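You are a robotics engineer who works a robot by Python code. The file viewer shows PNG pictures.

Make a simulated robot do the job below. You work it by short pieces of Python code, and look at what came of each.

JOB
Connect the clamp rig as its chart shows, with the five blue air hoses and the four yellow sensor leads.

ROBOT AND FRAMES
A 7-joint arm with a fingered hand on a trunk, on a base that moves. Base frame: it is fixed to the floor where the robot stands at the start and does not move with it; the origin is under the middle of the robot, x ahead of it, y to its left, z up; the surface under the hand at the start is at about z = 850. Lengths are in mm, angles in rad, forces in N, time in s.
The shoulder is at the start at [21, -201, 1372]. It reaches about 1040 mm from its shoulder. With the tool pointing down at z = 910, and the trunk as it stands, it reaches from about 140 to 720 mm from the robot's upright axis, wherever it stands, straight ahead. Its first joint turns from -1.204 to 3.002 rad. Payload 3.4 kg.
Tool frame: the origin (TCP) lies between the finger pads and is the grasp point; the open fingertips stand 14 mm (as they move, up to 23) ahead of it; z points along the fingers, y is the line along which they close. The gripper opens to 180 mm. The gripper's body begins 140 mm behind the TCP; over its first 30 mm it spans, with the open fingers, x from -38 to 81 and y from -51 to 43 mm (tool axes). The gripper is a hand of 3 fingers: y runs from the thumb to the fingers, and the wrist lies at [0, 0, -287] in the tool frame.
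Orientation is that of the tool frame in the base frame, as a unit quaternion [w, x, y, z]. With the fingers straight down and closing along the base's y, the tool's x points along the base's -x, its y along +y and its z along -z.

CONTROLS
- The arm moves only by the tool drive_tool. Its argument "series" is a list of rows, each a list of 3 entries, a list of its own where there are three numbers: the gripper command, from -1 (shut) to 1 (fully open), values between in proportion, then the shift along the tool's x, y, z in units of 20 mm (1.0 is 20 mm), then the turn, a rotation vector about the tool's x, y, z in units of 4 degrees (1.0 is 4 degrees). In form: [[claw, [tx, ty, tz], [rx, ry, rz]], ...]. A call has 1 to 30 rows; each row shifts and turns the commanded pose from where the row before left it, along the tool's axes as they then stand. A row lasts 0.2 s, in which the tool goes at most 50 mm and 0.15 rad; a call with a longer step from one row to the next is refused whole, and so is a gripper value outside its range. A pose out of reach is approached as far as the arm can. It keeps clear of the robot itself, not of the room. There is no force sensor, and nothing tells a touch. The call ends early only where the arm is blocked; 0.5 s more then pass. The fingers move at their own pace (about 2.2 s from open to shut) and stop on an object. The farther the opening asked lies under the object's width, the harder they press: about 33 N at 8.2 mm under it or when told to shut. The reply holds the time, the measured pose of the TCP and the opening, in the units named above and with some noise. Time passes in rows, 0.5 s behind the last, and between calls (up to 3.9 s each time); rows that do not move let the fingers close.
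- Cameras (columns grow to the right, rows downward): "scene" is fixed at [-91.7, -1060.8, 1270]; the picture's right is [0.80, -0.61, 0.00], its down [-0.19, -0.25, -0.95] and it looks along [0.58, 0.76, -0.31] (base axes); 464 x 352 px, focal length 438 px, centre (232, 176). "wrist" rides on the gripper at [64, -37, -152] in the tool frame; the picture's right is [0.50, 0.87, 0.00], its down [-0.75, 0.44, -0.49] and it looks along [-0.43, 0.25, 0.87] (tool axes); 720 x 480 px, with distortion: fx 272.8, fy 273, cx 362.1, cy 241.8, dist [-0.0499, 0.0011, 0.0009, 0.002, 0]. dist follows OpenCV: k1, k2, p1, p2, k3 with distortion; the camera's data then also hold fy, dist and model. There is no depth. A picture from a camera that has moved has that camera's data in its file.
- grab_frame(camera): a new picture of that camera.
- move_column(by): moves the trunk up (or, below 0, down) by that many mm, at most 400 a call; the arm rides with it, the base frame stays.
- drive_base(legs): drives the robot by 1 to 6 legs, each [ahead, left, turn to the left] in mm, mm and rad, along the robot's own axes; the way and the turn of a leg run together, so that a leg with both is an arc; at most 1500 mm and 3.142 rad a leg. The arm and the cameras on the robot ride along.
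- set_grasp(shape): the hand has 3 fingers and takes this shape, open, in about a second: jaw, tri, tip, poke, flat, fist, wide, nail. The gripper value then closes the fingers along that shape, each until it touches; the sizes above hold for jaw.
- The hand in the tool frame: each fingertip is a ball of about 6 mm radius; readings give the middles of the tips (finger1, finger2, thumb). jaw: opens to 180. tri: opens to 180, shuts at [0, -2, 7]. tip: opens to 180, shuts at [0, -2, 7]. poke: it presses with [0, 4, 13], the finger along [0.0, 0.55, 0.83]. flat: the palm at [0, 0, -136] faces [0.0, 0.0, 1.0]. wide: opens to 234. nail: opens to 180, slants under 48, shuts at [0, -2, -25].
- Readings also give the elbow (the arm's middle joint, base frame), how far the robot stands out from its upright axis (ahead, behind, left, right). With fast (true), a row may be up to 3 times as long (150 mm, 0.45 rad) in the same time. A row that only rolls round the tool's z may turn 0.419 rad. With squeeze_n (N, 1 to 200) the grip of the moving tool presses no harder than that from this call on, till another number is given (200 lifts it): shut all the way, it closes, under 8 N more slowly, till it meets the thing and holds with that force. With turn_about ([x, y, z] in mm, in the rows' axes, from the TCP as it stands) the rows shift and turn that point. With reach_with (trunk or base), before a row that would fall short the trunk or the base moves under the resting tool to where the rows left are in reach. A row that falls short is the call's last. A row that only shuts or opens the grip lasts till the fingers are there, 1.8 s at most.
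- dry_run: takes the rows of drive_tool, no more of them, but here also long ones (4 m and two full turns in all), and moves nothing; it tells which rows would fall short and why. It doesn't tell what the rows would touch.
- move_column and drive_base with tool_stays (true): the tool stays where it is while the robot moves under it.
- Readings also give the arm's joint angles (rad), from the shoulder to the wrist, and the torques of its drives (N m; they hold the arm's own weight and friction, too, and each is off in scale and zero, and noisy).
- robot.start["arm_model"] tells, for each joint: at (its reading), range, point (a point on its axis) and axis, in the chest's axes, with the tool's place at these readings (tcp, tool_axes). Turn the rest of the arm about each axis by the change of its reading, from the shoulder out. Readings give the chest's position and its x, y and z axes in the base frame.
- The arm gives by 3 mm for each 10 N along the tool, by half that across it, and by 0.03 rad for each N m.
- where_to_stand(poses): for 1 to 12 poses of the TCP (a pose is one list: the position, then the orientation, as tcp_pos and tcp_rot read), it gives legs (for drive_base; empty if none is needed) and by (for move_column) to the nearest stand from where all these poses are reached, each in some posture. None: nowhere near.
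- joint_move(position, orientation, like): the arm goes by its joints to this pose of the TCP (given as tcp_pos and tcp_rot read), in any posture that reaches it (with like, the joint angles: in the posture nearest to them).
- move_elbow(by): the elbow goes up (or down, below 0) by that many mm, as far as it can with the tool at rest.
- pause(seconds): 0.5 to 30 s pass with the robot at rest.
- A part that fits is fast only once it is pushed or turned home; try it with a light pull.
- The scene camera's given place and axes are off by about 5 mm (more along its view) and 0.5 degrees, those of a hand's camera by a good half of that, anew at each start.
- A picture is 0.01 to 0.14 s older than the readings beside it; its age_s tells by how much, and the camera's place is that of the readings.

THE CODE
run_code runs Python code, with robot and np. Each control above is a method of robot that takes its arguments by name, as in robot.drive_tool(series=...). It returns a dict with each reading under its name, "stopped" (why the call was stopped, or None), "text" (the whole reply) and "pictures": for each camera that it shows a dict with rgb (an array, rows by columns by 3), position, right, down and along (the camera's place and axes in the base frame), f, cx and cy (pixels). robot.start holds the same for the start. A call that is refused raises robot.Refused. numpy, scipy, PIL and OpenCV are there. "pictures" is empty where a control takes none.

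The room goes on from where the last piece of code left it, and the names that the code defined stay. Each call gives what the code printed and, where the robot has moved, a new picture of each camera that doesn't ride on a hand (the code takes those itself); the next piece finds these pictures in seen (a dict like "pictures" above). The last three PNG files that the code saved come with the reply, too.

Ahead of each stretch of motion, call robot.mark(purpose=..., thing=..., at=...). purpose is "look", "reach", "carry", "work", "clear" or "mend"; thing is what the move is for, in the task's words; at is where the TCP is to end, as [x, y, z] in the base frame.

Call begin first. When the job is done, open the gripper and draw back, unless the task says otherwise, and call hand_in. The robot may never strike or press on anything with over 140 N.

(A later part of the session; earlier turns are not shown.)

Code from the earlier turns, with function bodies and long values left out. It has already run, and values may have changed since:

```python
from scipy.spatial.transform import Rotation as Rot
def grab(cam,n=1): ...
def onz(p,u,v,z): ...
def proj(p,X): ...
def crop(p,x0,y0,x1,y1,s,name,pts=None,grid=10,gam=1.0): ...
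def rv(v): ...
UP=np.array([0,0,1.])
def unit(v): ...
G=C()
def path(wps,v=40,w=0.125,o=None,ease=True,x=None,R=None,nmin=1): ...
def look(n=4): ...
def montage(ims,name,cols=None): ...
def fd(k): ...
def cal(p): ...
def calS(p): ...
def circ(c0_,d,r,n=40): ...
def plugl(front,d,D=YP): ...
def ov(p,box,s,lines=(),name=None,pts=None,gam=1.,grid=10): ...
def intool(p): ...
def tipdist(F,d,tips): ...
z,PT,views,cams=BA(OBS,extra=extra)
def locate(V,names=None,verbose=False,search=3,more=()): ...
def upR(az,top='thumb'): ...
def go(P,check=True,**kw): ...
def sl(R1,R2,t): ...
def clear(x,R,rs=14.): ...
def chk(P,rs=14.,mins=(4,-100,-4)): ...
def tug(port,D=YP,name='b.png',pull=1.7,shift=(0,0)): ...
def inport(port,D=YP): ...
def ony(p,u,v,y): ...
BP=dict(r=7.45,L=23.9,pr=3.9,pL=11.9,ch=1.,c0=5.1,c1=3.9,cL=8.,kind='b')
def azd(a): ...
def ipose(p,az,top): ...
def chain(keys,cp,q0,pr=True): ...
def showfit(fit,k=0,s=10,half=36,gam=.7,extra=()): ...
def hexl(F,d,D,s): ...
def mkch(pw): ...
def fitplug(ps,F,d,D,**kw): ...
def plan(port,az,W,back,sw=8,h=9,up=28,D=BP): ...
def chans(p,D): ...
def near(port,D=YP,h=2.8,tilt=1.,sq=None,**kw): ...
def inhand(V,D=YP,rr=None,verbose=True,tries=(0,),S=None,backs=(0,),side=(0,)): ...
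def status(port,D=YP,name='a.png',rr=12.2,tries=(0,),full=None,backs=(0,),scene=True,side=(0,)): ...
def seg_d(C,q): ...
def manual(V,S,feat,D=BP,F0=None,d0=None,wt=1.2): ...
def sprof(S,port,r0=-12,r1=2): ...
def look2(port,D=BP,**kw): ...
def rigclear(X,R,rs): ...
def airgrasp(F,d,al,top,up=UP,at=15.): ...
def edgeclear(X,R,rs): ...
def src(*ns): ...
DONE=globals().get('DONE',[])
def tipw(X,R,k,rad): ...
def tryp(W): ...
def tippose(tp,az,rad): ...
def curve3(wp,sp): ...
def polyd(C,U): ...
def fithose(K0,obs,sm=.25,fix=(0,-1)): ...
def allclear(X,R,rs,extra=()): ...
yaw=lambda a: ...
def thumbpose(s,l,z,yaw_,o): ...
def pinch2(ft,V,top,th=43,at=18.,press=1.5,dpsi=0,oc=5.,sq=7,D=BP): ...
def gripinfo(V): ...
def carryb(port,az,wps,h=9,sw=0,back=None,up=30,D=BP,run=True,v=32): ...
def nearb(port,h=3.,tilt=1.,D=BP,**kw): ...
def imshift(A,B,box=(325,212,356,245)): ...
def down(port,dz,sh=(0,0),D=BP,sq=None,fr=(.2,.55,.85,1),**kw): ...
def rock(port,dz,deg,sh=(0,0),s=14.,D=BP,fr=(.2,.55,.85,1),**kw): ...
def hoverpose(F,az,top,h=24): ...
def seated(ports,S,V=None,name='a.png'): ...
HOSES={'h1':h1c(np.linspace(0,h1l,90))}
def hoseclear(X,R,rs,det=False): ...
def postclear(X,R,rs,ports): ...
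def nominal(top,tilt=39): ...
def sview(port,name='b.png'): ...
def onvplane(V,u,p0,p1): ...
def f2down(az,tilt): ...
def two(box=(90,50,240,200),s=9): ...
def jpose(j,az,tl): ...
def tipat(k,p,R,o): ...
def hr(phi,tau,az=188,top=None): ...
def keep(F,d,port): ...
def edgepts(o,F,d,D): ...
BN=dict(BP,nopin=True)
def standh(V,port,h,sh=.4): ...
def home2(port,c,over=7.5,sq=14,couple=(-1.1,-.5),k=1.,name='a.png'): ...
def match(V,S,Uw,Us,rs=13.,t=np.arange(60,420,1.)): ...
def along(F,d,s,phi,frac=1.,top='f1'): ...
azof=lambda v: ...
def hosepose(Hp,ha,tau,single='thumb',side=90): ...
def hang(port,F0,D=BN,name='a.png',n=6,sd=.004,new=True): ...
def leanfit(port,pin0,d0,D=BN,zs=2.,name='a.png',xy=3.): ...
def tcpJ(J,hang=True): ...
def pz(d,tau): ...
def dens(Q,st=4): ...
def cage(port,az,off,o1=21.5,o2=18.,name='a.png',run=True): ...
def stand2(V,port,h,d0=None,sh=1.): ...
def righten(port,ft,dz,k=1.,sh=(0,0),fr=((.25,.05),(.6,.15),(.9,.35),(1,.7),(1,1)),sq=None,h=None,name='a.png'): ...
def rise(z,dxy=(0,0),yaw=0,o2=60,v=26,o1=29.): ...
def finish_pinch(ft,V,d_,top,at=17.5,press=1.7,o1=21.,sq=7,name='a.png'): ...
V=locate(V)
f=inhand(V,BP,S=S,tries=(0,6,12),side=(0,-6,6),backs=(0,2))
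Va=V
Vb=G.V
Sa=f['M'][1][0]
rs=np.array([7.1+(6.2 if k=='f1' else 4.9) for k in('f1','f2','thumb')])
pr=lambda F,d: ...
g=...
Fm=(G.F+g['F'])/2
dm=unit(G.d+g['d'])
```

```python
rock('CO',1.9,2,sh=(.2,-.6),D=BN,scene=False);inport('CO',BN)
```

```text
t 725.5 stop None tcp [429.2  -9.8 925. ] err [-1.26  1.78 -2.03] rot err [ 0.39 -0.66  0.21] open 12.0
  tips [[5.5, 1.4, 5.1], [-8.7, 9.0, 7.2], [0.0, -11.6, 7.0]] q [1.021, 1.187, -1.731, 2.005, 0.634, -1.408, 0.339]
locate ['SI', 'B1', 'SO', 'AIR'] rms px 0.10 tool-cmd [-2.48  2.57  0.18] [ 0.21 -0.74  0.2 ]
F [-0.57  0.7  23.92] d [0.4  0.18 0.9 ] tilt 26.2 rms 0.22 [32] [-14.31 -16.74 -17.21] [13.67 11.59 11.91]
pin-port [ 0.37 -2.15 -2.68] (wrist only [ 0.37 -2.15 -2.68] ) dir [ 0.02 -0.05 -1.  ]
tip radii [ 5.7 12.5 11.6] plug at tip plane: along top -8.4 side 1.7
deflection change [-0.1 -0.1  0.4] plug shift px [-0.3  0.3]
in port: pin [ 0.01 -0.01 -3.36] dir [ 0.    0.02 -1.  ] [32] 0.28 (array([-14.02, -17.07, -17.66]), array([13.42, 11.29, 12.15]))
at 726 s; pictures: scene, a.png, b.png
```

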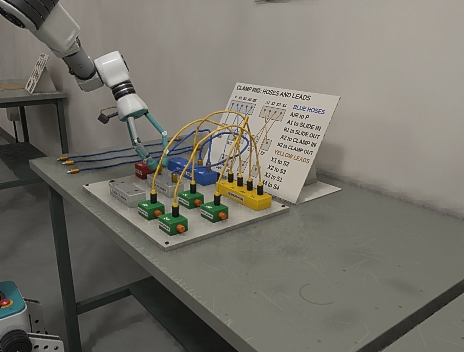

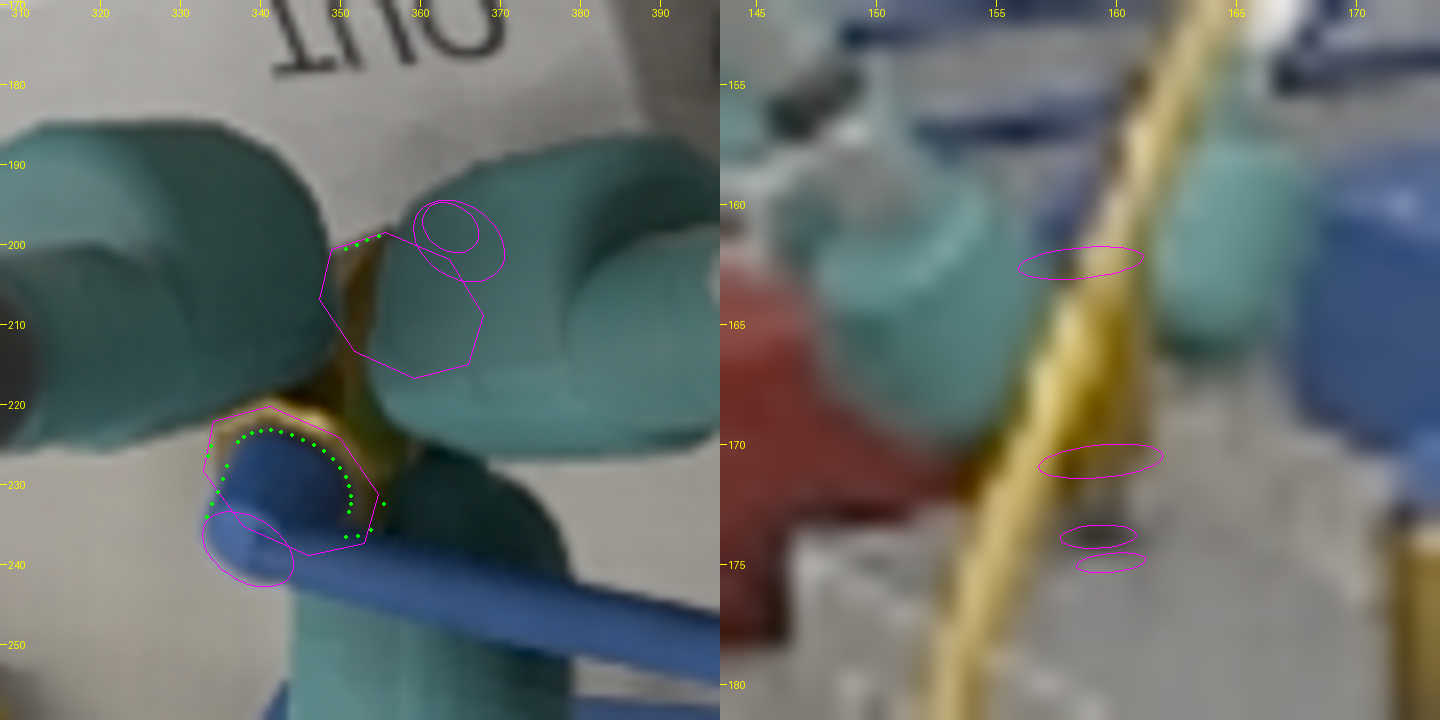

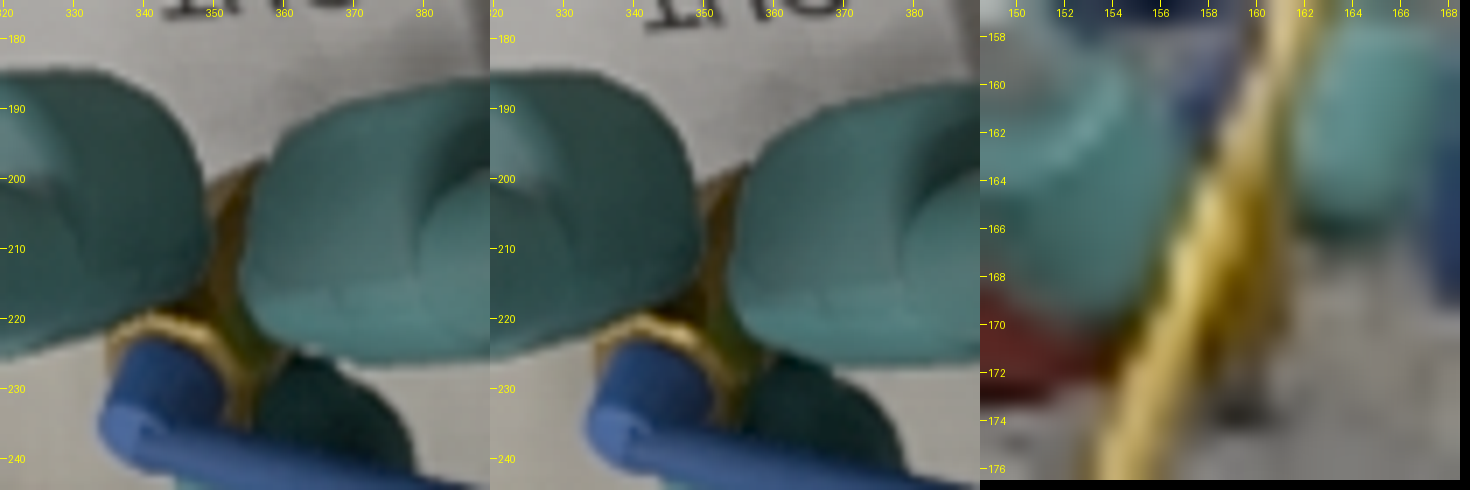

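```python
rock('CO',1.8,1.5,sh=(0,-.2),D=BN,scene=False);inport('CO',BN)
```

```text
t 726.5 stop None tcp [428.1 -10.7 926.3] err [-2.43  1.27  0.79] rot err [-0.03 -0.68  0.29] open 11.9
  tips [[3.7, 1.6, 5.4], [-8.7, 9.0, 7.2], [0.0, -11.6, 7.0]] q [1.025, 1.194, -1.726, 2.0, 0.654, -1.391, 0.323]
locate ['SI', 'B1', 'SO', 'AIR'] rms px 0.12 tool-cmd [-2.61  2.74  0.9 ] [-0.2  -0.83  0.17]
F [-1.24  0.88 24.6 ] d [0.41 0.18 0.89] tilt 26.6 rms 0.21 [31] [-15.02 -17.11 -17.52] [12.95 11.46 12.64]
pin-port [ 0.67 -2.33 -4.05] (wrist only [ 0.67 -2.33 -4.05] ) dir [ 0.01 -0.03 -1.  ]
tip radii [ 4.  12.5 11.6] plug at tip plane: along top -9.4 side 2.3
deflection change [-0.1  0.2  0.7] plug shift px [-0.2  0.7]
in port: pin [-0.01  0.07 -4.35] dir [-0.01  0.04 -1.  ] [30] 0.26 (array([-14.45, -17.08, -17.57]), array([12.36, 11.18, 12.62]))
at 727 s; pictures: scene, a.png, b.png
```

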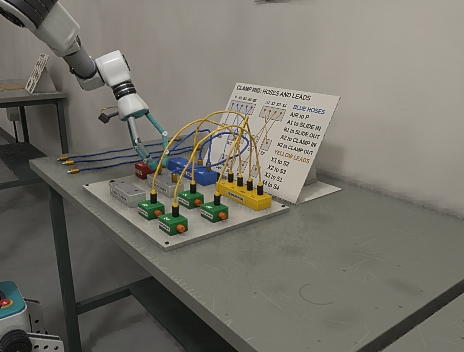

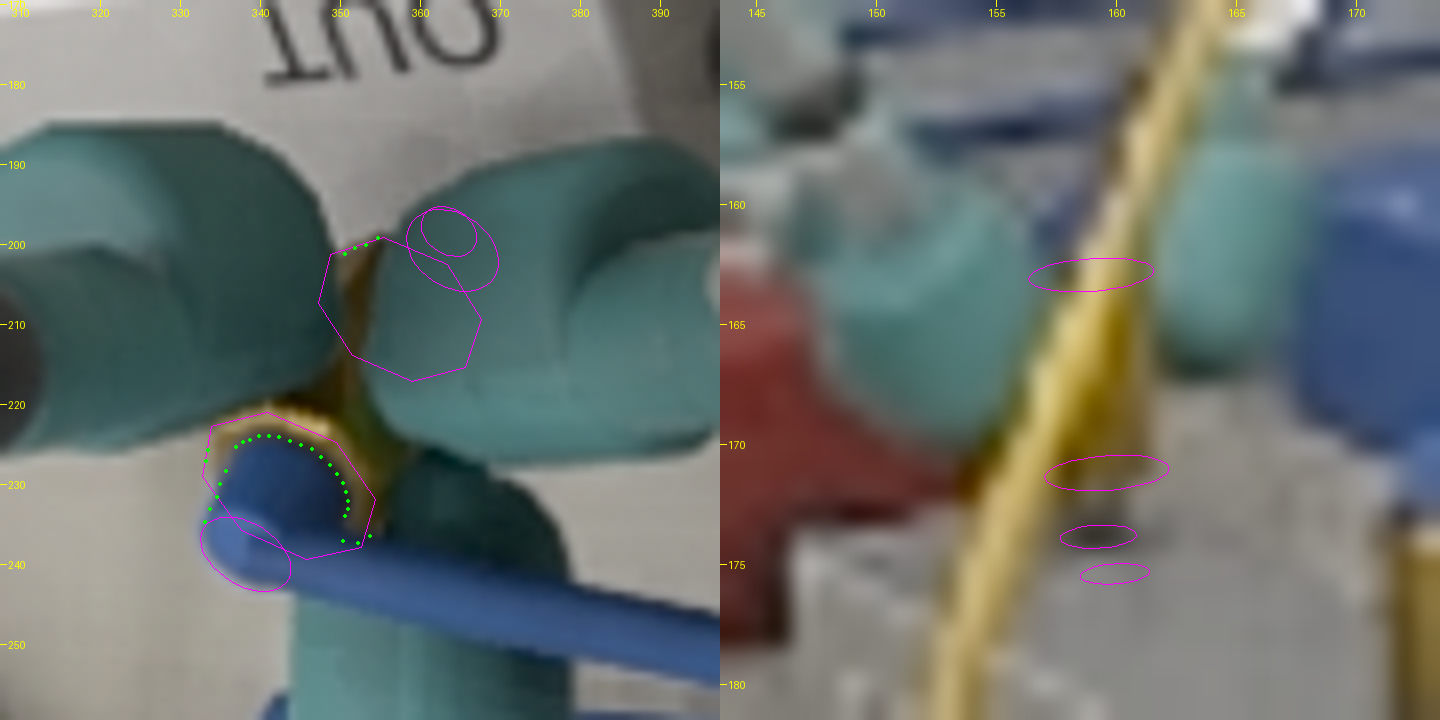

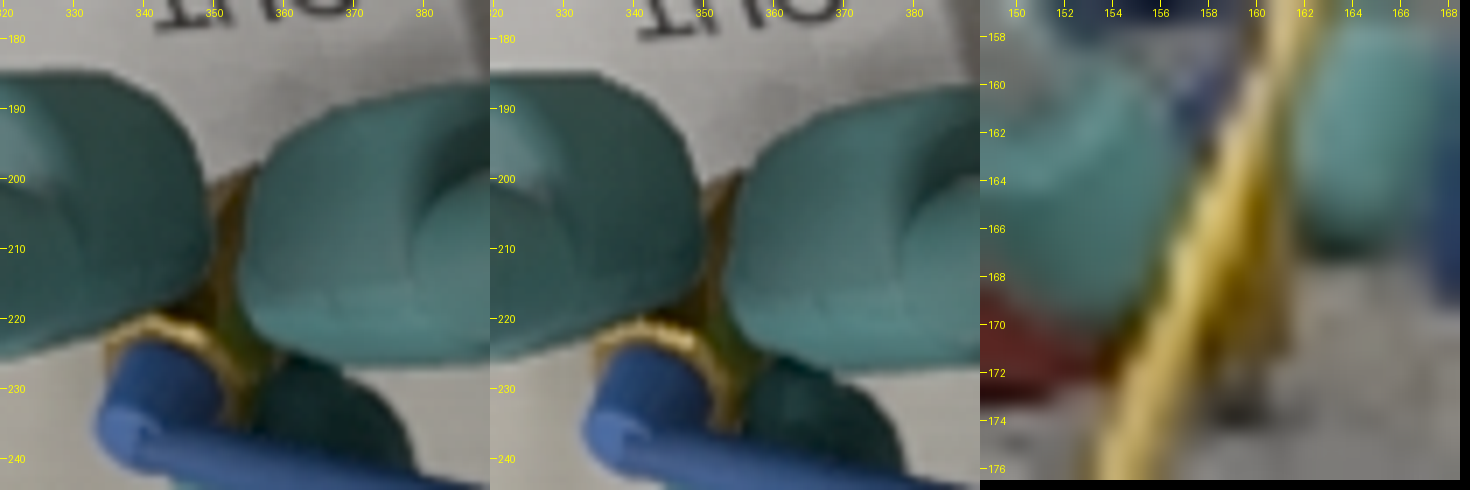

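```python
def upright2(port,az,off=(-1.4,1.4,-.5),o=31.,name='a.png',h=None):
    proud=BP['pL']+(G.pin-PT[port])[2] if h is None else h;Ru=rv(np.radians([-.15,.7,0]))@upR(az,G.top);R0=G.R.copy()
    c0=G.x+R0@[0,0,7]+UP*1.2;c1=PT[port]+UP*(proud+17)-np.array(off)
    P=[(G.x+UP*1.,R0,o)];n=int(np.ceil(np.degrees(Rot.from_matrix(R0.T@Ru).magnitude())/7.2+.6));w=np.ones(n);w[0]=.7;w[-1]=.6
    for b in np.cumsum(w)/w.sum():
        R_=sl(R0,Ru,min(b,1));P.append((c0+(c1-c0)*min(1,b*1.6)-R_@[0,0,7],R_,o))
    if not chk(P,21):return
    go(P);V=locate(cal(look(6)));G.V=V
    ft,c=stand2(V,port,proud,-UP+.1*azd(az))
    S=calS(grab('scene',24));G.S=S;u=proj(S,PT[port])[0].round()
    montage([showfit(ft,s=9,half=40),ov(S,(u[0]-12,u[1]-19,u[0]+12,u[1]+5),30,plugl(ft['F'],ft['d'],BP)+[circ(PT[port],UP,4.3)],gam=.8,grid=2)],name);return ft,c
J=G.V['tool'][0]+G.V['tool'][1]@(G.F-G.d*31.7);print(azof(onz(G.V,390,246,J[2])-J))
ft,c=upright2('CO',106)
```

```text
83.84750003127206
rows 6 min clearance chart/rig/table [178.99   7.15  53.65] [5 0 0]
every row is in reach
t 728.9 stop None tcp [432.9 -18.8 928. ] err [-1.53  0.92 -1.33] rot err [ 0.24 -0.49  0.06] open 31.5
  tips [[18.8, 11.0, 6.8], [-18.2, 10.4, 6.5], [0.2, -22.3, 6.4]] q [1.105, 1.279, -1.583, 1.782, 1.326, -1.161, -0.243]
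locate ['SI', 'B1', 'A1', 'SO', 'AIR'] rms px 0.07 tool-cmd [-2.6   1.7  -0.21] [ 0.13 -0.52  0.15]
F [-1.08 -0.9   7.99] d [ 0.06  0.06 -1.  ] [71] 0.27 | at tip plane: from port [-2.15 -2.01] from hand axis [-1.01 -2.33] tips [21.8 21.  22.3]
at 729 s; pictures: scene, a.png
```

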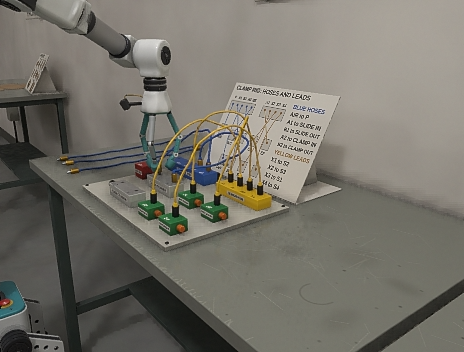

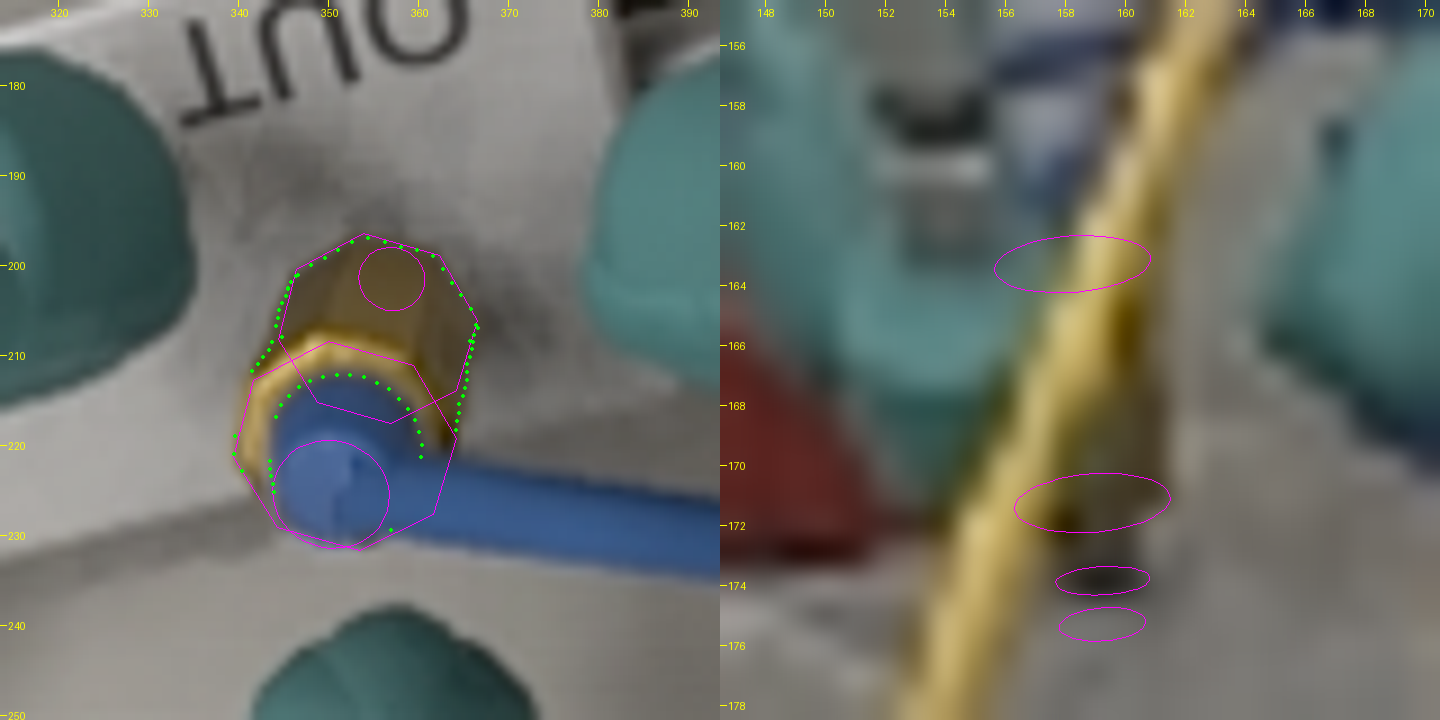

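```python
robot.mark(purpose='work',thing='second blue air hose into CLAMP OUT',at=(G.x-UP*15).tolist())
G.proud=7.9
V=home2('CO',c)
```

```text
t 731.5 stop None tcp [433.7 -21.7 917.8] err [-0.77 -1.16  3.87] rot err [ 0.02 -0.47  0.06] open 13.4
  tips [[11.0, 7.0, 6.5], [-7.5, 4.7, 6.8], [0.3, -8.8, 6.3]] q [1.086, 1.265, -1.583, 1.754, 1.319, -1.14, -0.25]
locate ['SI', 'B1', 'A1', 'SO', 'AIR'] rms px 0.07 tool-cmd [-1.6   0.79  4.74] [ 0.06 -0.5   0.12]
tcp-port [-0.08 -1.41 21.69] hand sank 10.5 (was proud 7.9), force about 16 N | fit [-0.01  0.02 -0.02] [ 0.01 -0.04 -1.  ]
[[11.   7.   6.5]
 [-7.5  4.7  6.8]
 [ 0.3 -8.8  6.3]] [13.   8.9  8.8]
at 732 s; pictures: scene, a.png
```

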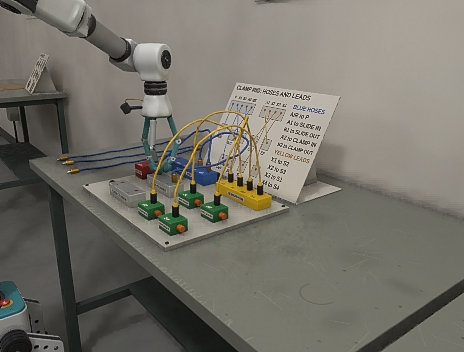

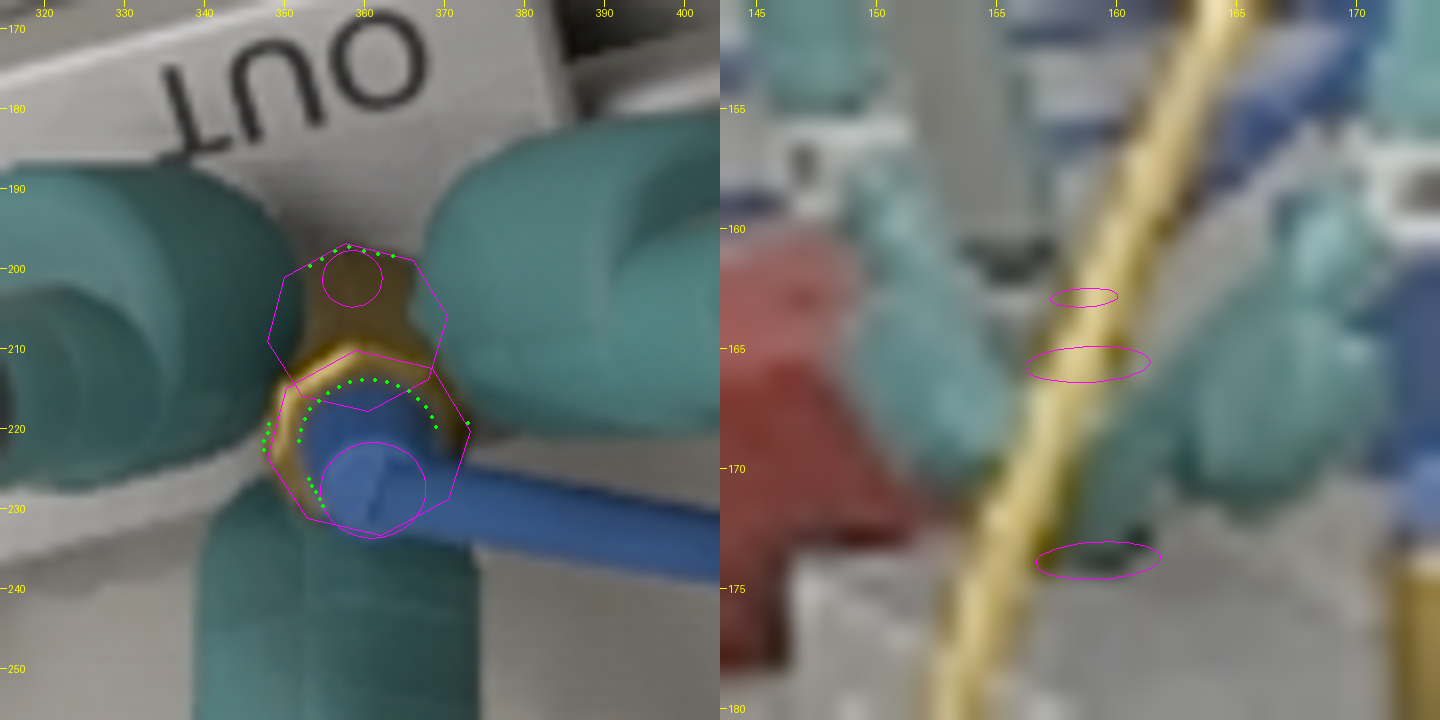

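```python
tug('CO',BN,pull=2,shift=(1.2,0.3))
```

```text
t 732.5 stop None tcp [433.9 -21.  918.6] err [-1.77 -0.76 -3.56] rot err [ 0.15 -0.15  0.06] open 12.5
  tips [[11.0, 7.0, 6.5], [-7.5, 4.7, 6.8], [0.4, -10.0, 6.1]] q [1.089, 1.267, -1.58, 1.763, 1.321, -1.148, -0.246]
locate ['SI', 'B1', 'A1', 'SO', 'AIR'] rms px 0.09 tool-cmd [-2.61  0.61 -2.15] [ 0.08 -0.22  0.1 ]
tcp-port [ 0.11 -1.29 23.03] hand sank 9.1 (was proud 7.9), force about -6 N | fit [-0.   -0.02 -0.03] [ 0.   -0.05 -1.  ]
rose by 1.3 under the pull
at 733 s; pictures: scene, b.png
```

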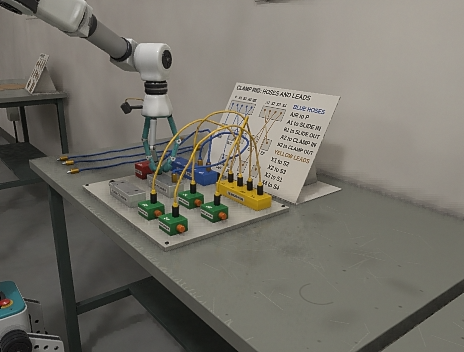

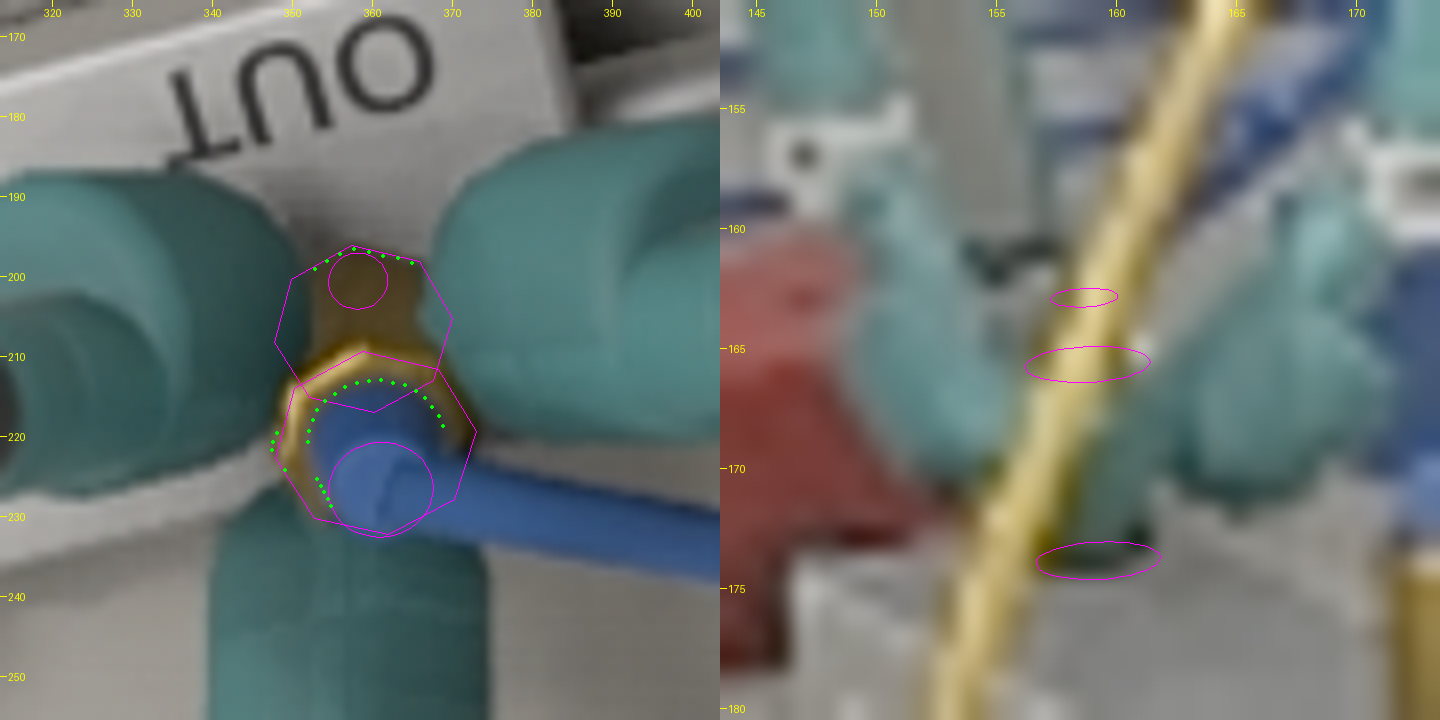

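```python
DONE.append('CO')
P=rise(1075,(0,0),0,o2=29)
print(G.x,len(P)); 
if chk(P,21):
    robot.mark(purpose='clear',thing=G.thing,at=P[-1][0].tolist())
    go(P,squeeze_n=4)
    V,S=two()
```

```text
[435.67 -20.24 922.16] 8
rows 8 min clearance chart/rig/table [173.9   10.09  56.59] [0 0 0]
every row is in reach
t 734.6 stop None tcp [ 434.7  -20.6 1075.8] err [-0.97 -0.36  0.8 ] rot err [ 0.13 -0.52  0.21] open 30.5
  tips [[17.7, 10.1, 6.8], [-17.5, 10.2, 6.8], [0.3, -19.9, 6.8]] q [1.339, 1.389, -1.482, 1.932, 1.477, -1.456, -0.251]
at 735 s; pictures: scene, a.png, b.png
```

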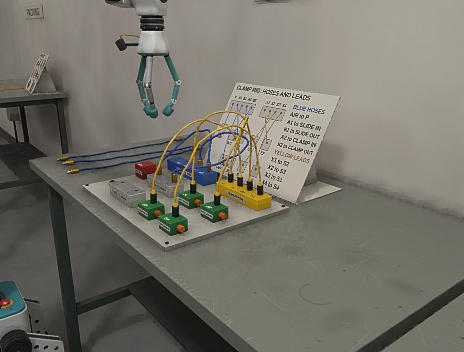

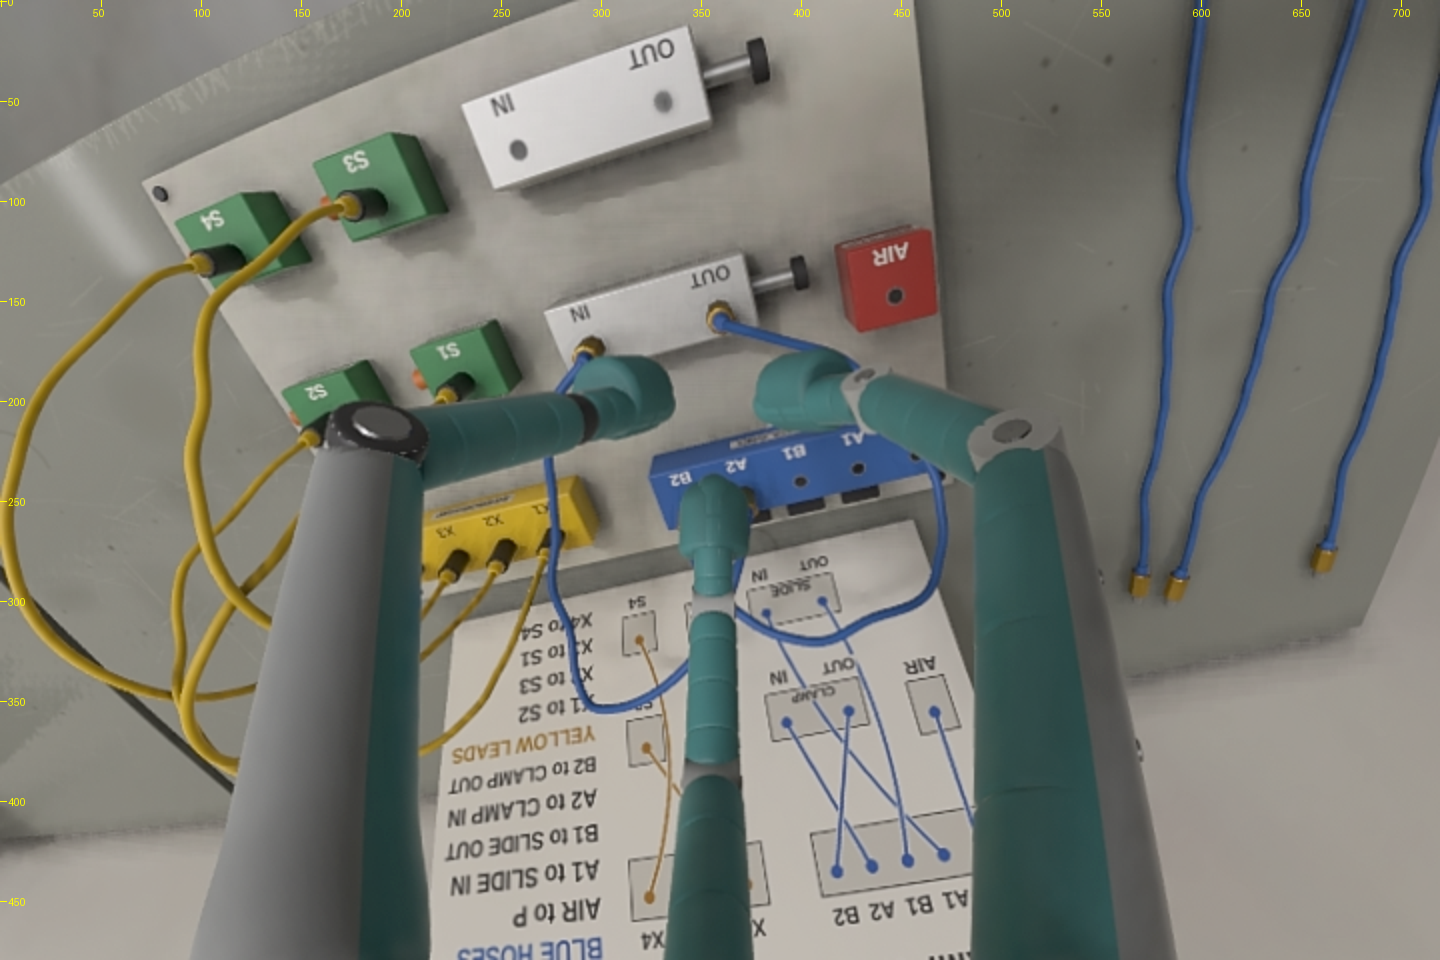

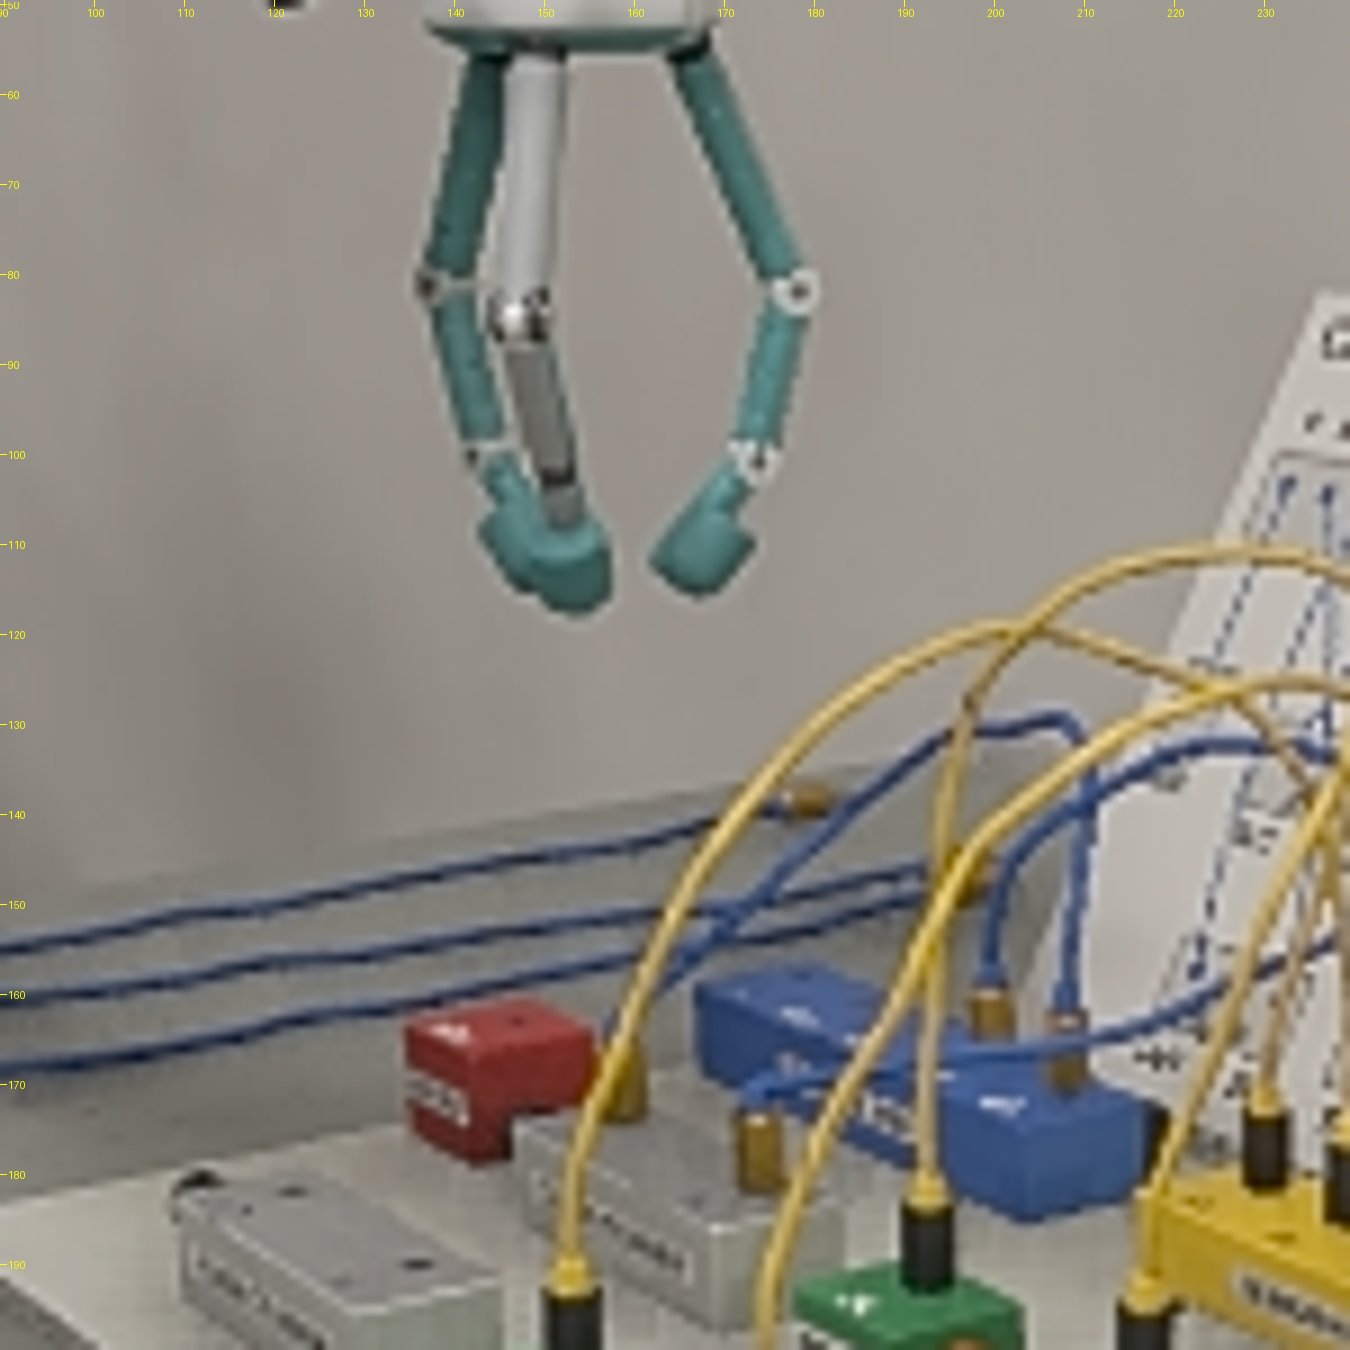

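```python
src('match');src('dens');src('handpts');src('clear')
V=locate(V)
wp=[(361,160),(380,165),(400,171),(428,183),(450,205),(463,232),(469,250),(471,275),(467,295),(460,302),(440,310),(420,320),(405,321),(390,318),(370,305)]
sp=[(158,163.9),(163.3,160.6),(172.2,151.7),(182.2,141.1),(194.4,132.2),(201,131.1),(207.8,129.8),(210.6,133.3),(211.1,138.9),(209.1,150),(208.6,162.2)]
try:
    print(match(V,wp,S,sp))
except Exception as e: print(e)
```

```text
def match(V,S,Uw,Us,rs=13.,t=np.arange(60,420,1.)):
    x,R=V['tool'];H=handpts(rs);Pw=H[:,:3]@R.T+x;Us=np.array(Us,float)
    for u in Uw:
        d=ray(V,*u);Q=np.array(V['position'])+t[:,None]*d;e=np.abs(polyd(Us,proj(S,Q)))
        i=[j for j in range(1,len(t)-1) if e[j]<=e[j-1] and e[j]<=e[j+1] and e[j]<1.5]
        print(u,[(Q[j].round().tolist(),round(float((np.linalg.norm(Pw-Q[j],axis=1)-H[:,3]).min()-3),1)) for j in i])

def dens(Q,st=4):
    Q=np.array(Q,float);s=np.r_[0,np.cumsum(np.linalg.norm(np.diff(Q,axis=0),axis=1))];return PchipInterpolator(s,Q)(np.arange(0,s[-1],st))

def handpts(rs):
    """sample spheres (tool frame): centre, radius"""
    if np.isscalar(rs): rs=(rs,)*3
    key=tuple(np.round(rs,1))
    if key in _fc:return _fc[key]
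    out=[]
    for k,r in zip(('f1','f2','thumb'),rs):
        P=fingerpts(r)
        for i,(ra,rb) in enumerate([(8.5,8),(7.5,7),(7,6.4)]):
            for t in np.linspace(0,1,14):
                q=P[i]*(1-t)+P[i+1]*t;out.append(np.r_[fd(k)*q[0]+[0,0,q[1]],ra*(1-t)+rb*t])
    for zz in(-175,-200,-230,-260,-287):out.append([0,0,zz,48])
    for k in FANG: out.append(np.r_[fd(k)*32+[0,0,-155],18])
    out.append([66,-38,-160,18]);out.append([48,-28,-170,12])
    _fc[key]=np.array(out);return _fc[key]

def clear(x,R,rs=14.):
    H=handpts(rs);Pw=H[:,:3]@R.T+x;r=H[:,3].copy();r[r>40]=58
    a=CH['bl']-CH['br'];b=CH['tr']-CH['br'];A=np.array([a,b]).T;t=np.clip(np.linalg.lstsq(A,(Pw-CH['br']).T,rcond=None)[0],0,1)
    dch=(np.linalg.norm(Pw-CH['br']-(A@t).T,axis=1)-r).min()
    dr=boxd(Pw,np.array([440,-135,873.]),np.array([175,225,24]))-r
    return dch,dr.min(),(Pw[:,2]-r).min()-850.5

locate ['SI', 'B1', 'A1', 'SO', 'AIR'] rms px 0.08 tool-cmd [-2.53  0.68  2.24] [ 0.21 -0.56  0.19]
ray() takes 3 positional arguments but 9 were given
at 735 s; pictures: none, as the robot has not moved
```

```python
match(V,S,wp,sp,20.)
print(HOSES.keys()); print(HOSES['h1'][::8].round())
```

```text
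(361, 160) [([432.0, -16.0, 925.0], 136.4)]
(380, 165) [([443.0, 3.0, 920.0], 142.1)]
(400, 171) [([457.0, 24.0, 914.0], 151.5)]
(428, 183) [([481.0, 56.0, 907.0], 171.4)]
(450, 205) [([514.0, 78.0, 913.0], 186.1)]
(463, 232) [([545.0, 86.0, 931.0], 190.9)]
(469, 250) [([564.0, 88.0, 944.0], 193.0)]
(471, 275) [([589.0, 84.0, 961.0], 196.3)]
(467, 295) [([607.0, 74.0, 975.0], 195.9)]
(460, 302) [([613.0, 64.0, 978.0], 193.8)]
(440, 310) [([612.0, 38.0, 985.0], 178.9), ([648.0, 43.0, 951.0], 227.4)]
(420, 320) [([615.0, 12.0, 993.0], 168.8), ([621.0, 12.0, 987.0], 176.6)]
(405, 321) [([607.0, -6.0, 998.0], 155.7)]
(390, 318) [([595.0, -22.0, 1001.0], 142.9)]
(370, 305) [([566.0, -39.0, 1005.0], 119.0), ([591.0, -44.0, 978.0], 155.8)]
dict_keys(['h1', 'h2'])
[[ 435.  -99.  929.]
 [ 459. -121.  934.]
 [ 487. -135.  936.]
 [ 518. -144.  936.]
 [ 548. -155.  941.]
 [ 577. -162.  951.]
 [ 608. -162.  964.]
 [ 632. -155.  984.]
 [ 635. -131.  998.]
 [ 620. -100. 1003.]
 [ 605.  -74.  996.]
 [ 588.  -50.  981.]
 [ 568.  -35.  961.]
 [ 559.  -31.  931.]]
at 735 s; pictures: none, as the robot has not moved
```

```python
match(V,S,[(135,122),(105,155),(100,200),(96,250),(105,290),(135,312)],[(153.5,190),(155,175),(164,152),(180,132),(190,123),(200,119.5),(215,123),(226,127),(235,137)],20.)
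HOSES['h2']=dens([(433,-18,929),(443,3,922),(457,24,915),(481,56,908),(514,78,913),(545,86,931),(564,88,944),(589,84,961),(607,74,975),(613,64,978),(613,38,985),(615,12,993),(607,-6,998),(595,-22,1001),(570,-42,1003),(561,-62,985),(559.5,-71,929)])
Hp=np.array([572,87.3,949.5])
Xg,Rg=hosepose(Hp,175,28,'f1',-90)
Xh=Xg-Rg[:,2]*32
P=path([((500,45,1048),sl(G.R,Rg,.6)),(Xh,Rg)],v=34,o=26)
print(Xg,Xh,azof(Rg,'f1') if 'azof' in globals() else '')
for x,R,o in P: print(x.round(),hoseclear(x,R,18))
print(hoseclear(Xg,Rg,18),clear(Xg,Rg,18))
ok=chk(P,18)
```

```text
(135, 122) [([338.0, -200.0, 975.0], 192.8)]
(105, 155) [([356.0, -206.0, 1016.0], 170.2)]
(100, 200) [([384.0, -206.0, 1043.0], 154.4)]
(96, 250) [([414.0, -210.0, 1067.0], 150.6)]
(105, 290) [([442.0, -215.0, 1077.0], 158.6)]
(135, 312) [([471.0, -215.0, 1070.0], 169.4)]
Traceback (most recent call last):
  File "code451", line 7, in <module>
    print(Xg,Xh,azof(Rg,'f1') if 'azof' in globals() else '')
                ~~~~^^^^^^^^^
TypeError: <lambda>() takes 1 positional argument but 2 were given
at 735 s; pictures: none, as the robot has not moved
```

```python
print(Xg,Xh,Rg@fd('f1'),G.R@fd('f1'))
for x,R,o in P: print(x.round(),hoseclear(x,R,18))
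print(hoseclear(Xg,Rg,18),clear(Xg,Rg,18))
ok=chk(P,18)
if ok and min(min(v) for x,R,o in P for v in hoseclear(x,R,18).values())>5:
    robot.mark(purpose='reach',thing='second blue air hose, to lay its loop clear of ports B1, A1 and P',at=Xg.tolist())
    go(P);V,S=two((140,90,240,190),12);V=locate(V)
```

```text
[568.47  84.7  955.68] [553.51  86.01 983.93] [ 0.09  1.   -0.  ] [-0.28  0.96  0.  ]
[ 446.   -8. 1073.] {'h1': [161, 141, 149, 254, 308], 'h2': [131, 115, 128, 228, 289]}
[ 467.   14. 1066.] {'h1': [148, 128, 144, 251, 303], 'h2': [131, 105, 123, 223, 277]}
[ 488.   34. 1056.] {'h1': [138, 118, 130, 244, 294], 'h2': [123, 97, 114, 215, 263]}
[ 507.   51. 1043.] {'h1': [133, 111, 118, 233, 280], 'h2': [99, 92, 106, 204, 248]}
[ 526.   67. 1023.] {'h1': [129, 105, 109, 217, 264], 'h2': [70, 71, 79, 189, 230]}
[545.  80. 998.] {'h1': [129, 103, 105, 198, 248], 'h2': [40, 40, 45, 172, 205]}
[554.  86. 984.] {'h1': [130, 103, 105, 188, 239], 'h2': [26, 23, 26, 162, 188]}
{'h1': [126, 94, 96, 161, 217], 'h2': [6, 2, 2, 130, 157]} (np.float64(89.89313336262691), np.float64(38.781662604914665), np.float64(85.28166260491469))
rows 7 min clearance chart/rig/table [117.1   67.04 113.54] [6 6 6]
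every row is in reach
t 736.6 stop None tcp [551.7  87.3 984.3] err [-1.81  1.29  0.37] rot err [ 0.21 -0.52  0.27] open 25.7
  tips [[16.0, 9.5, 6.7], [-17.3, 9.8, 7.3], [-0.1, -18.9, 6.8]] q [1.045, 1.215, -1.573, 1.984, 0.689, -0.949, 0.651]
locate ['B1', 'A1', 'P', 'AIR'] rms px 0.08 tool-cmd [-2.55  2.83  2.94] [ 0.08 -0.58  0.02]
at 737 s; pictures: scene, a.png, b.png
```

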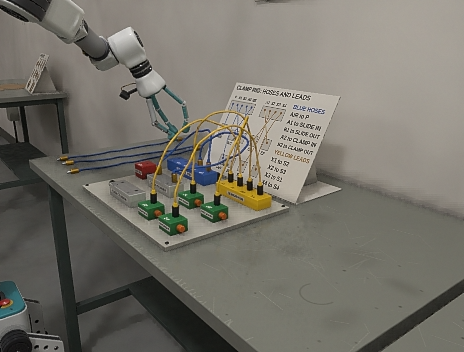

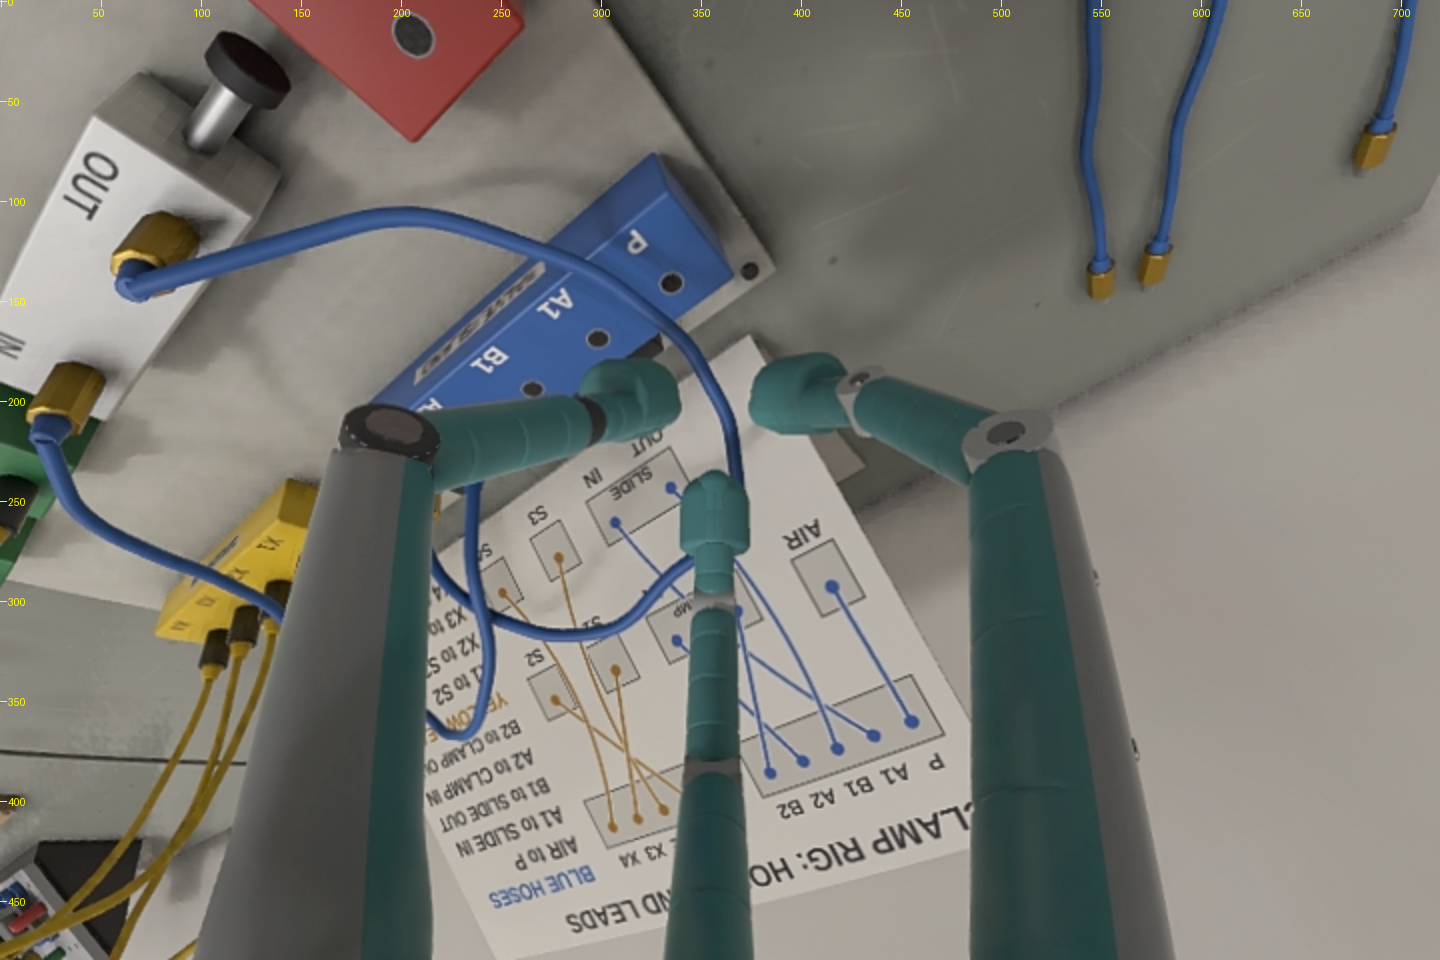

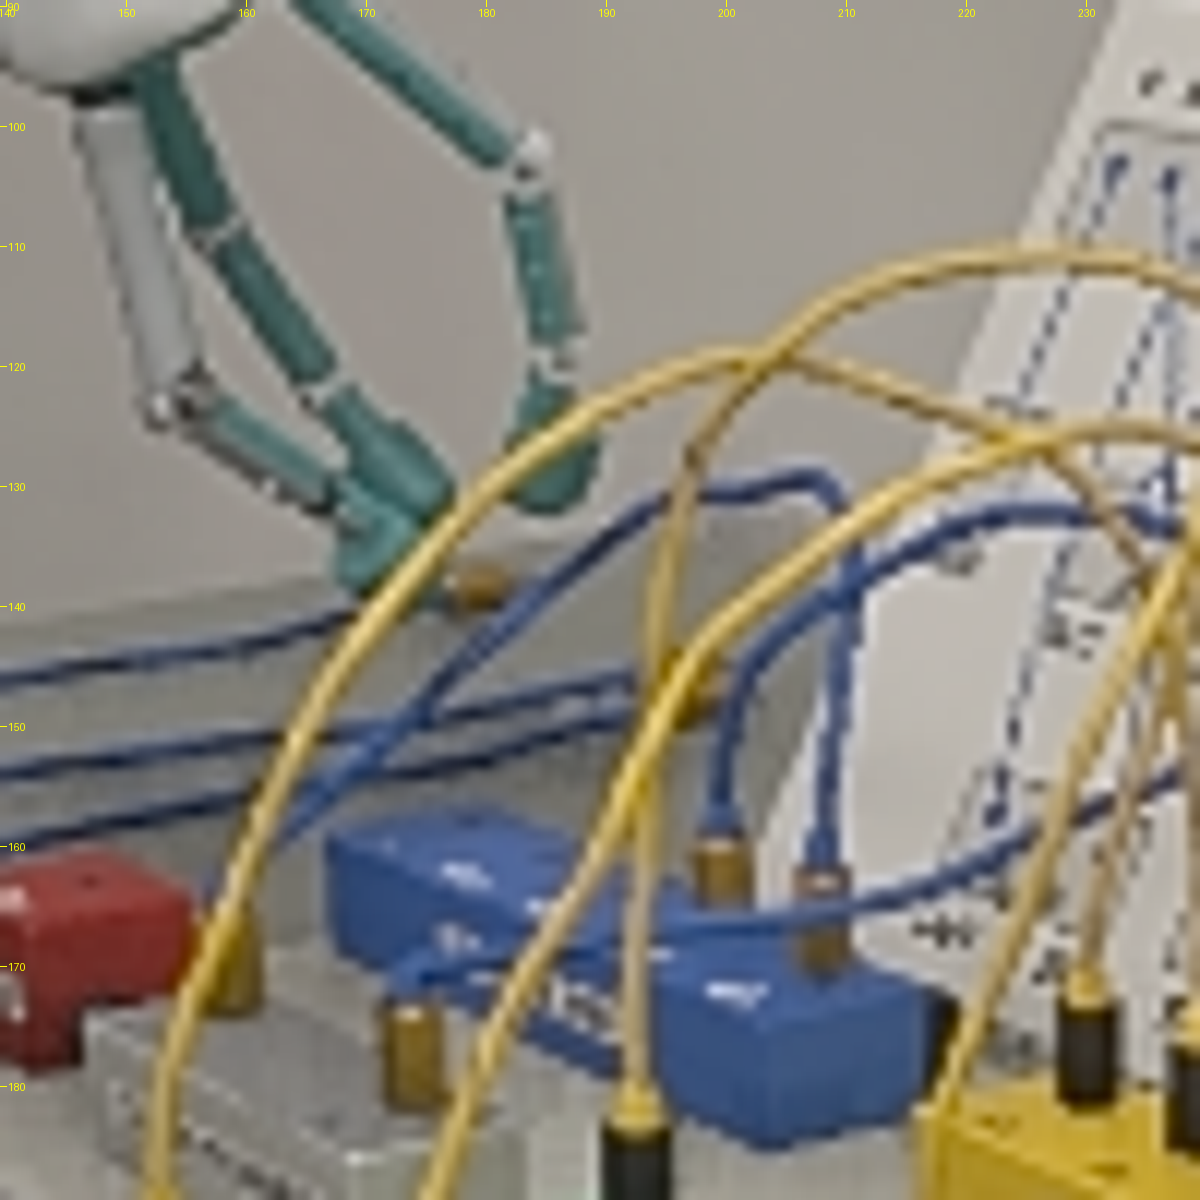

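```python
sp=[(158,163.9),(163.3,158.8),(169,154),(175,148.8),(179,144.2),(184,139.2),(189,134.8),(194,131.7),(199,130.4),(206,129.2),(209,130.8),(210.3,137)]
match(V,S,[(200,108),(240,114),(280,128),(310,145),(335,165),(352,187),(363,208),(367.5,228),(368,238)],sp,18.)
print(proj(V,np.array([Hp,Hp+[10,-1,7],Hp-[10,0,7]])))
```

```text
(200, 108) [([471.0, 44.0, 912.0], 76.9)]
(240, 114) [([489.0, 59.0, 913.0], 66.5)]
(280, 128) [([510.0, 73.0, 917.0], 53.8)]
(310, 145) [([529.0, 81.0, 924.0], 41.3)]
(335, 165) [([548.0, 87.0, 933.0], 32.0)]
(352, 187) [([564.0, 88.0, 945.0], 28.7)]
(363, 208) [([578.0, 86.0, 956.0], 25.3)]
(367.5, 228) [([589.0, 81.0, 966.0], 22.1)]
(368, 238) [([594.0, 77.0, 971.0], 22.7)]
[[358.05 197.63]
 [365.92 211.45]
 [348.76 184.02]]
at 737 s; pictures: none, as the robot has not moved
```

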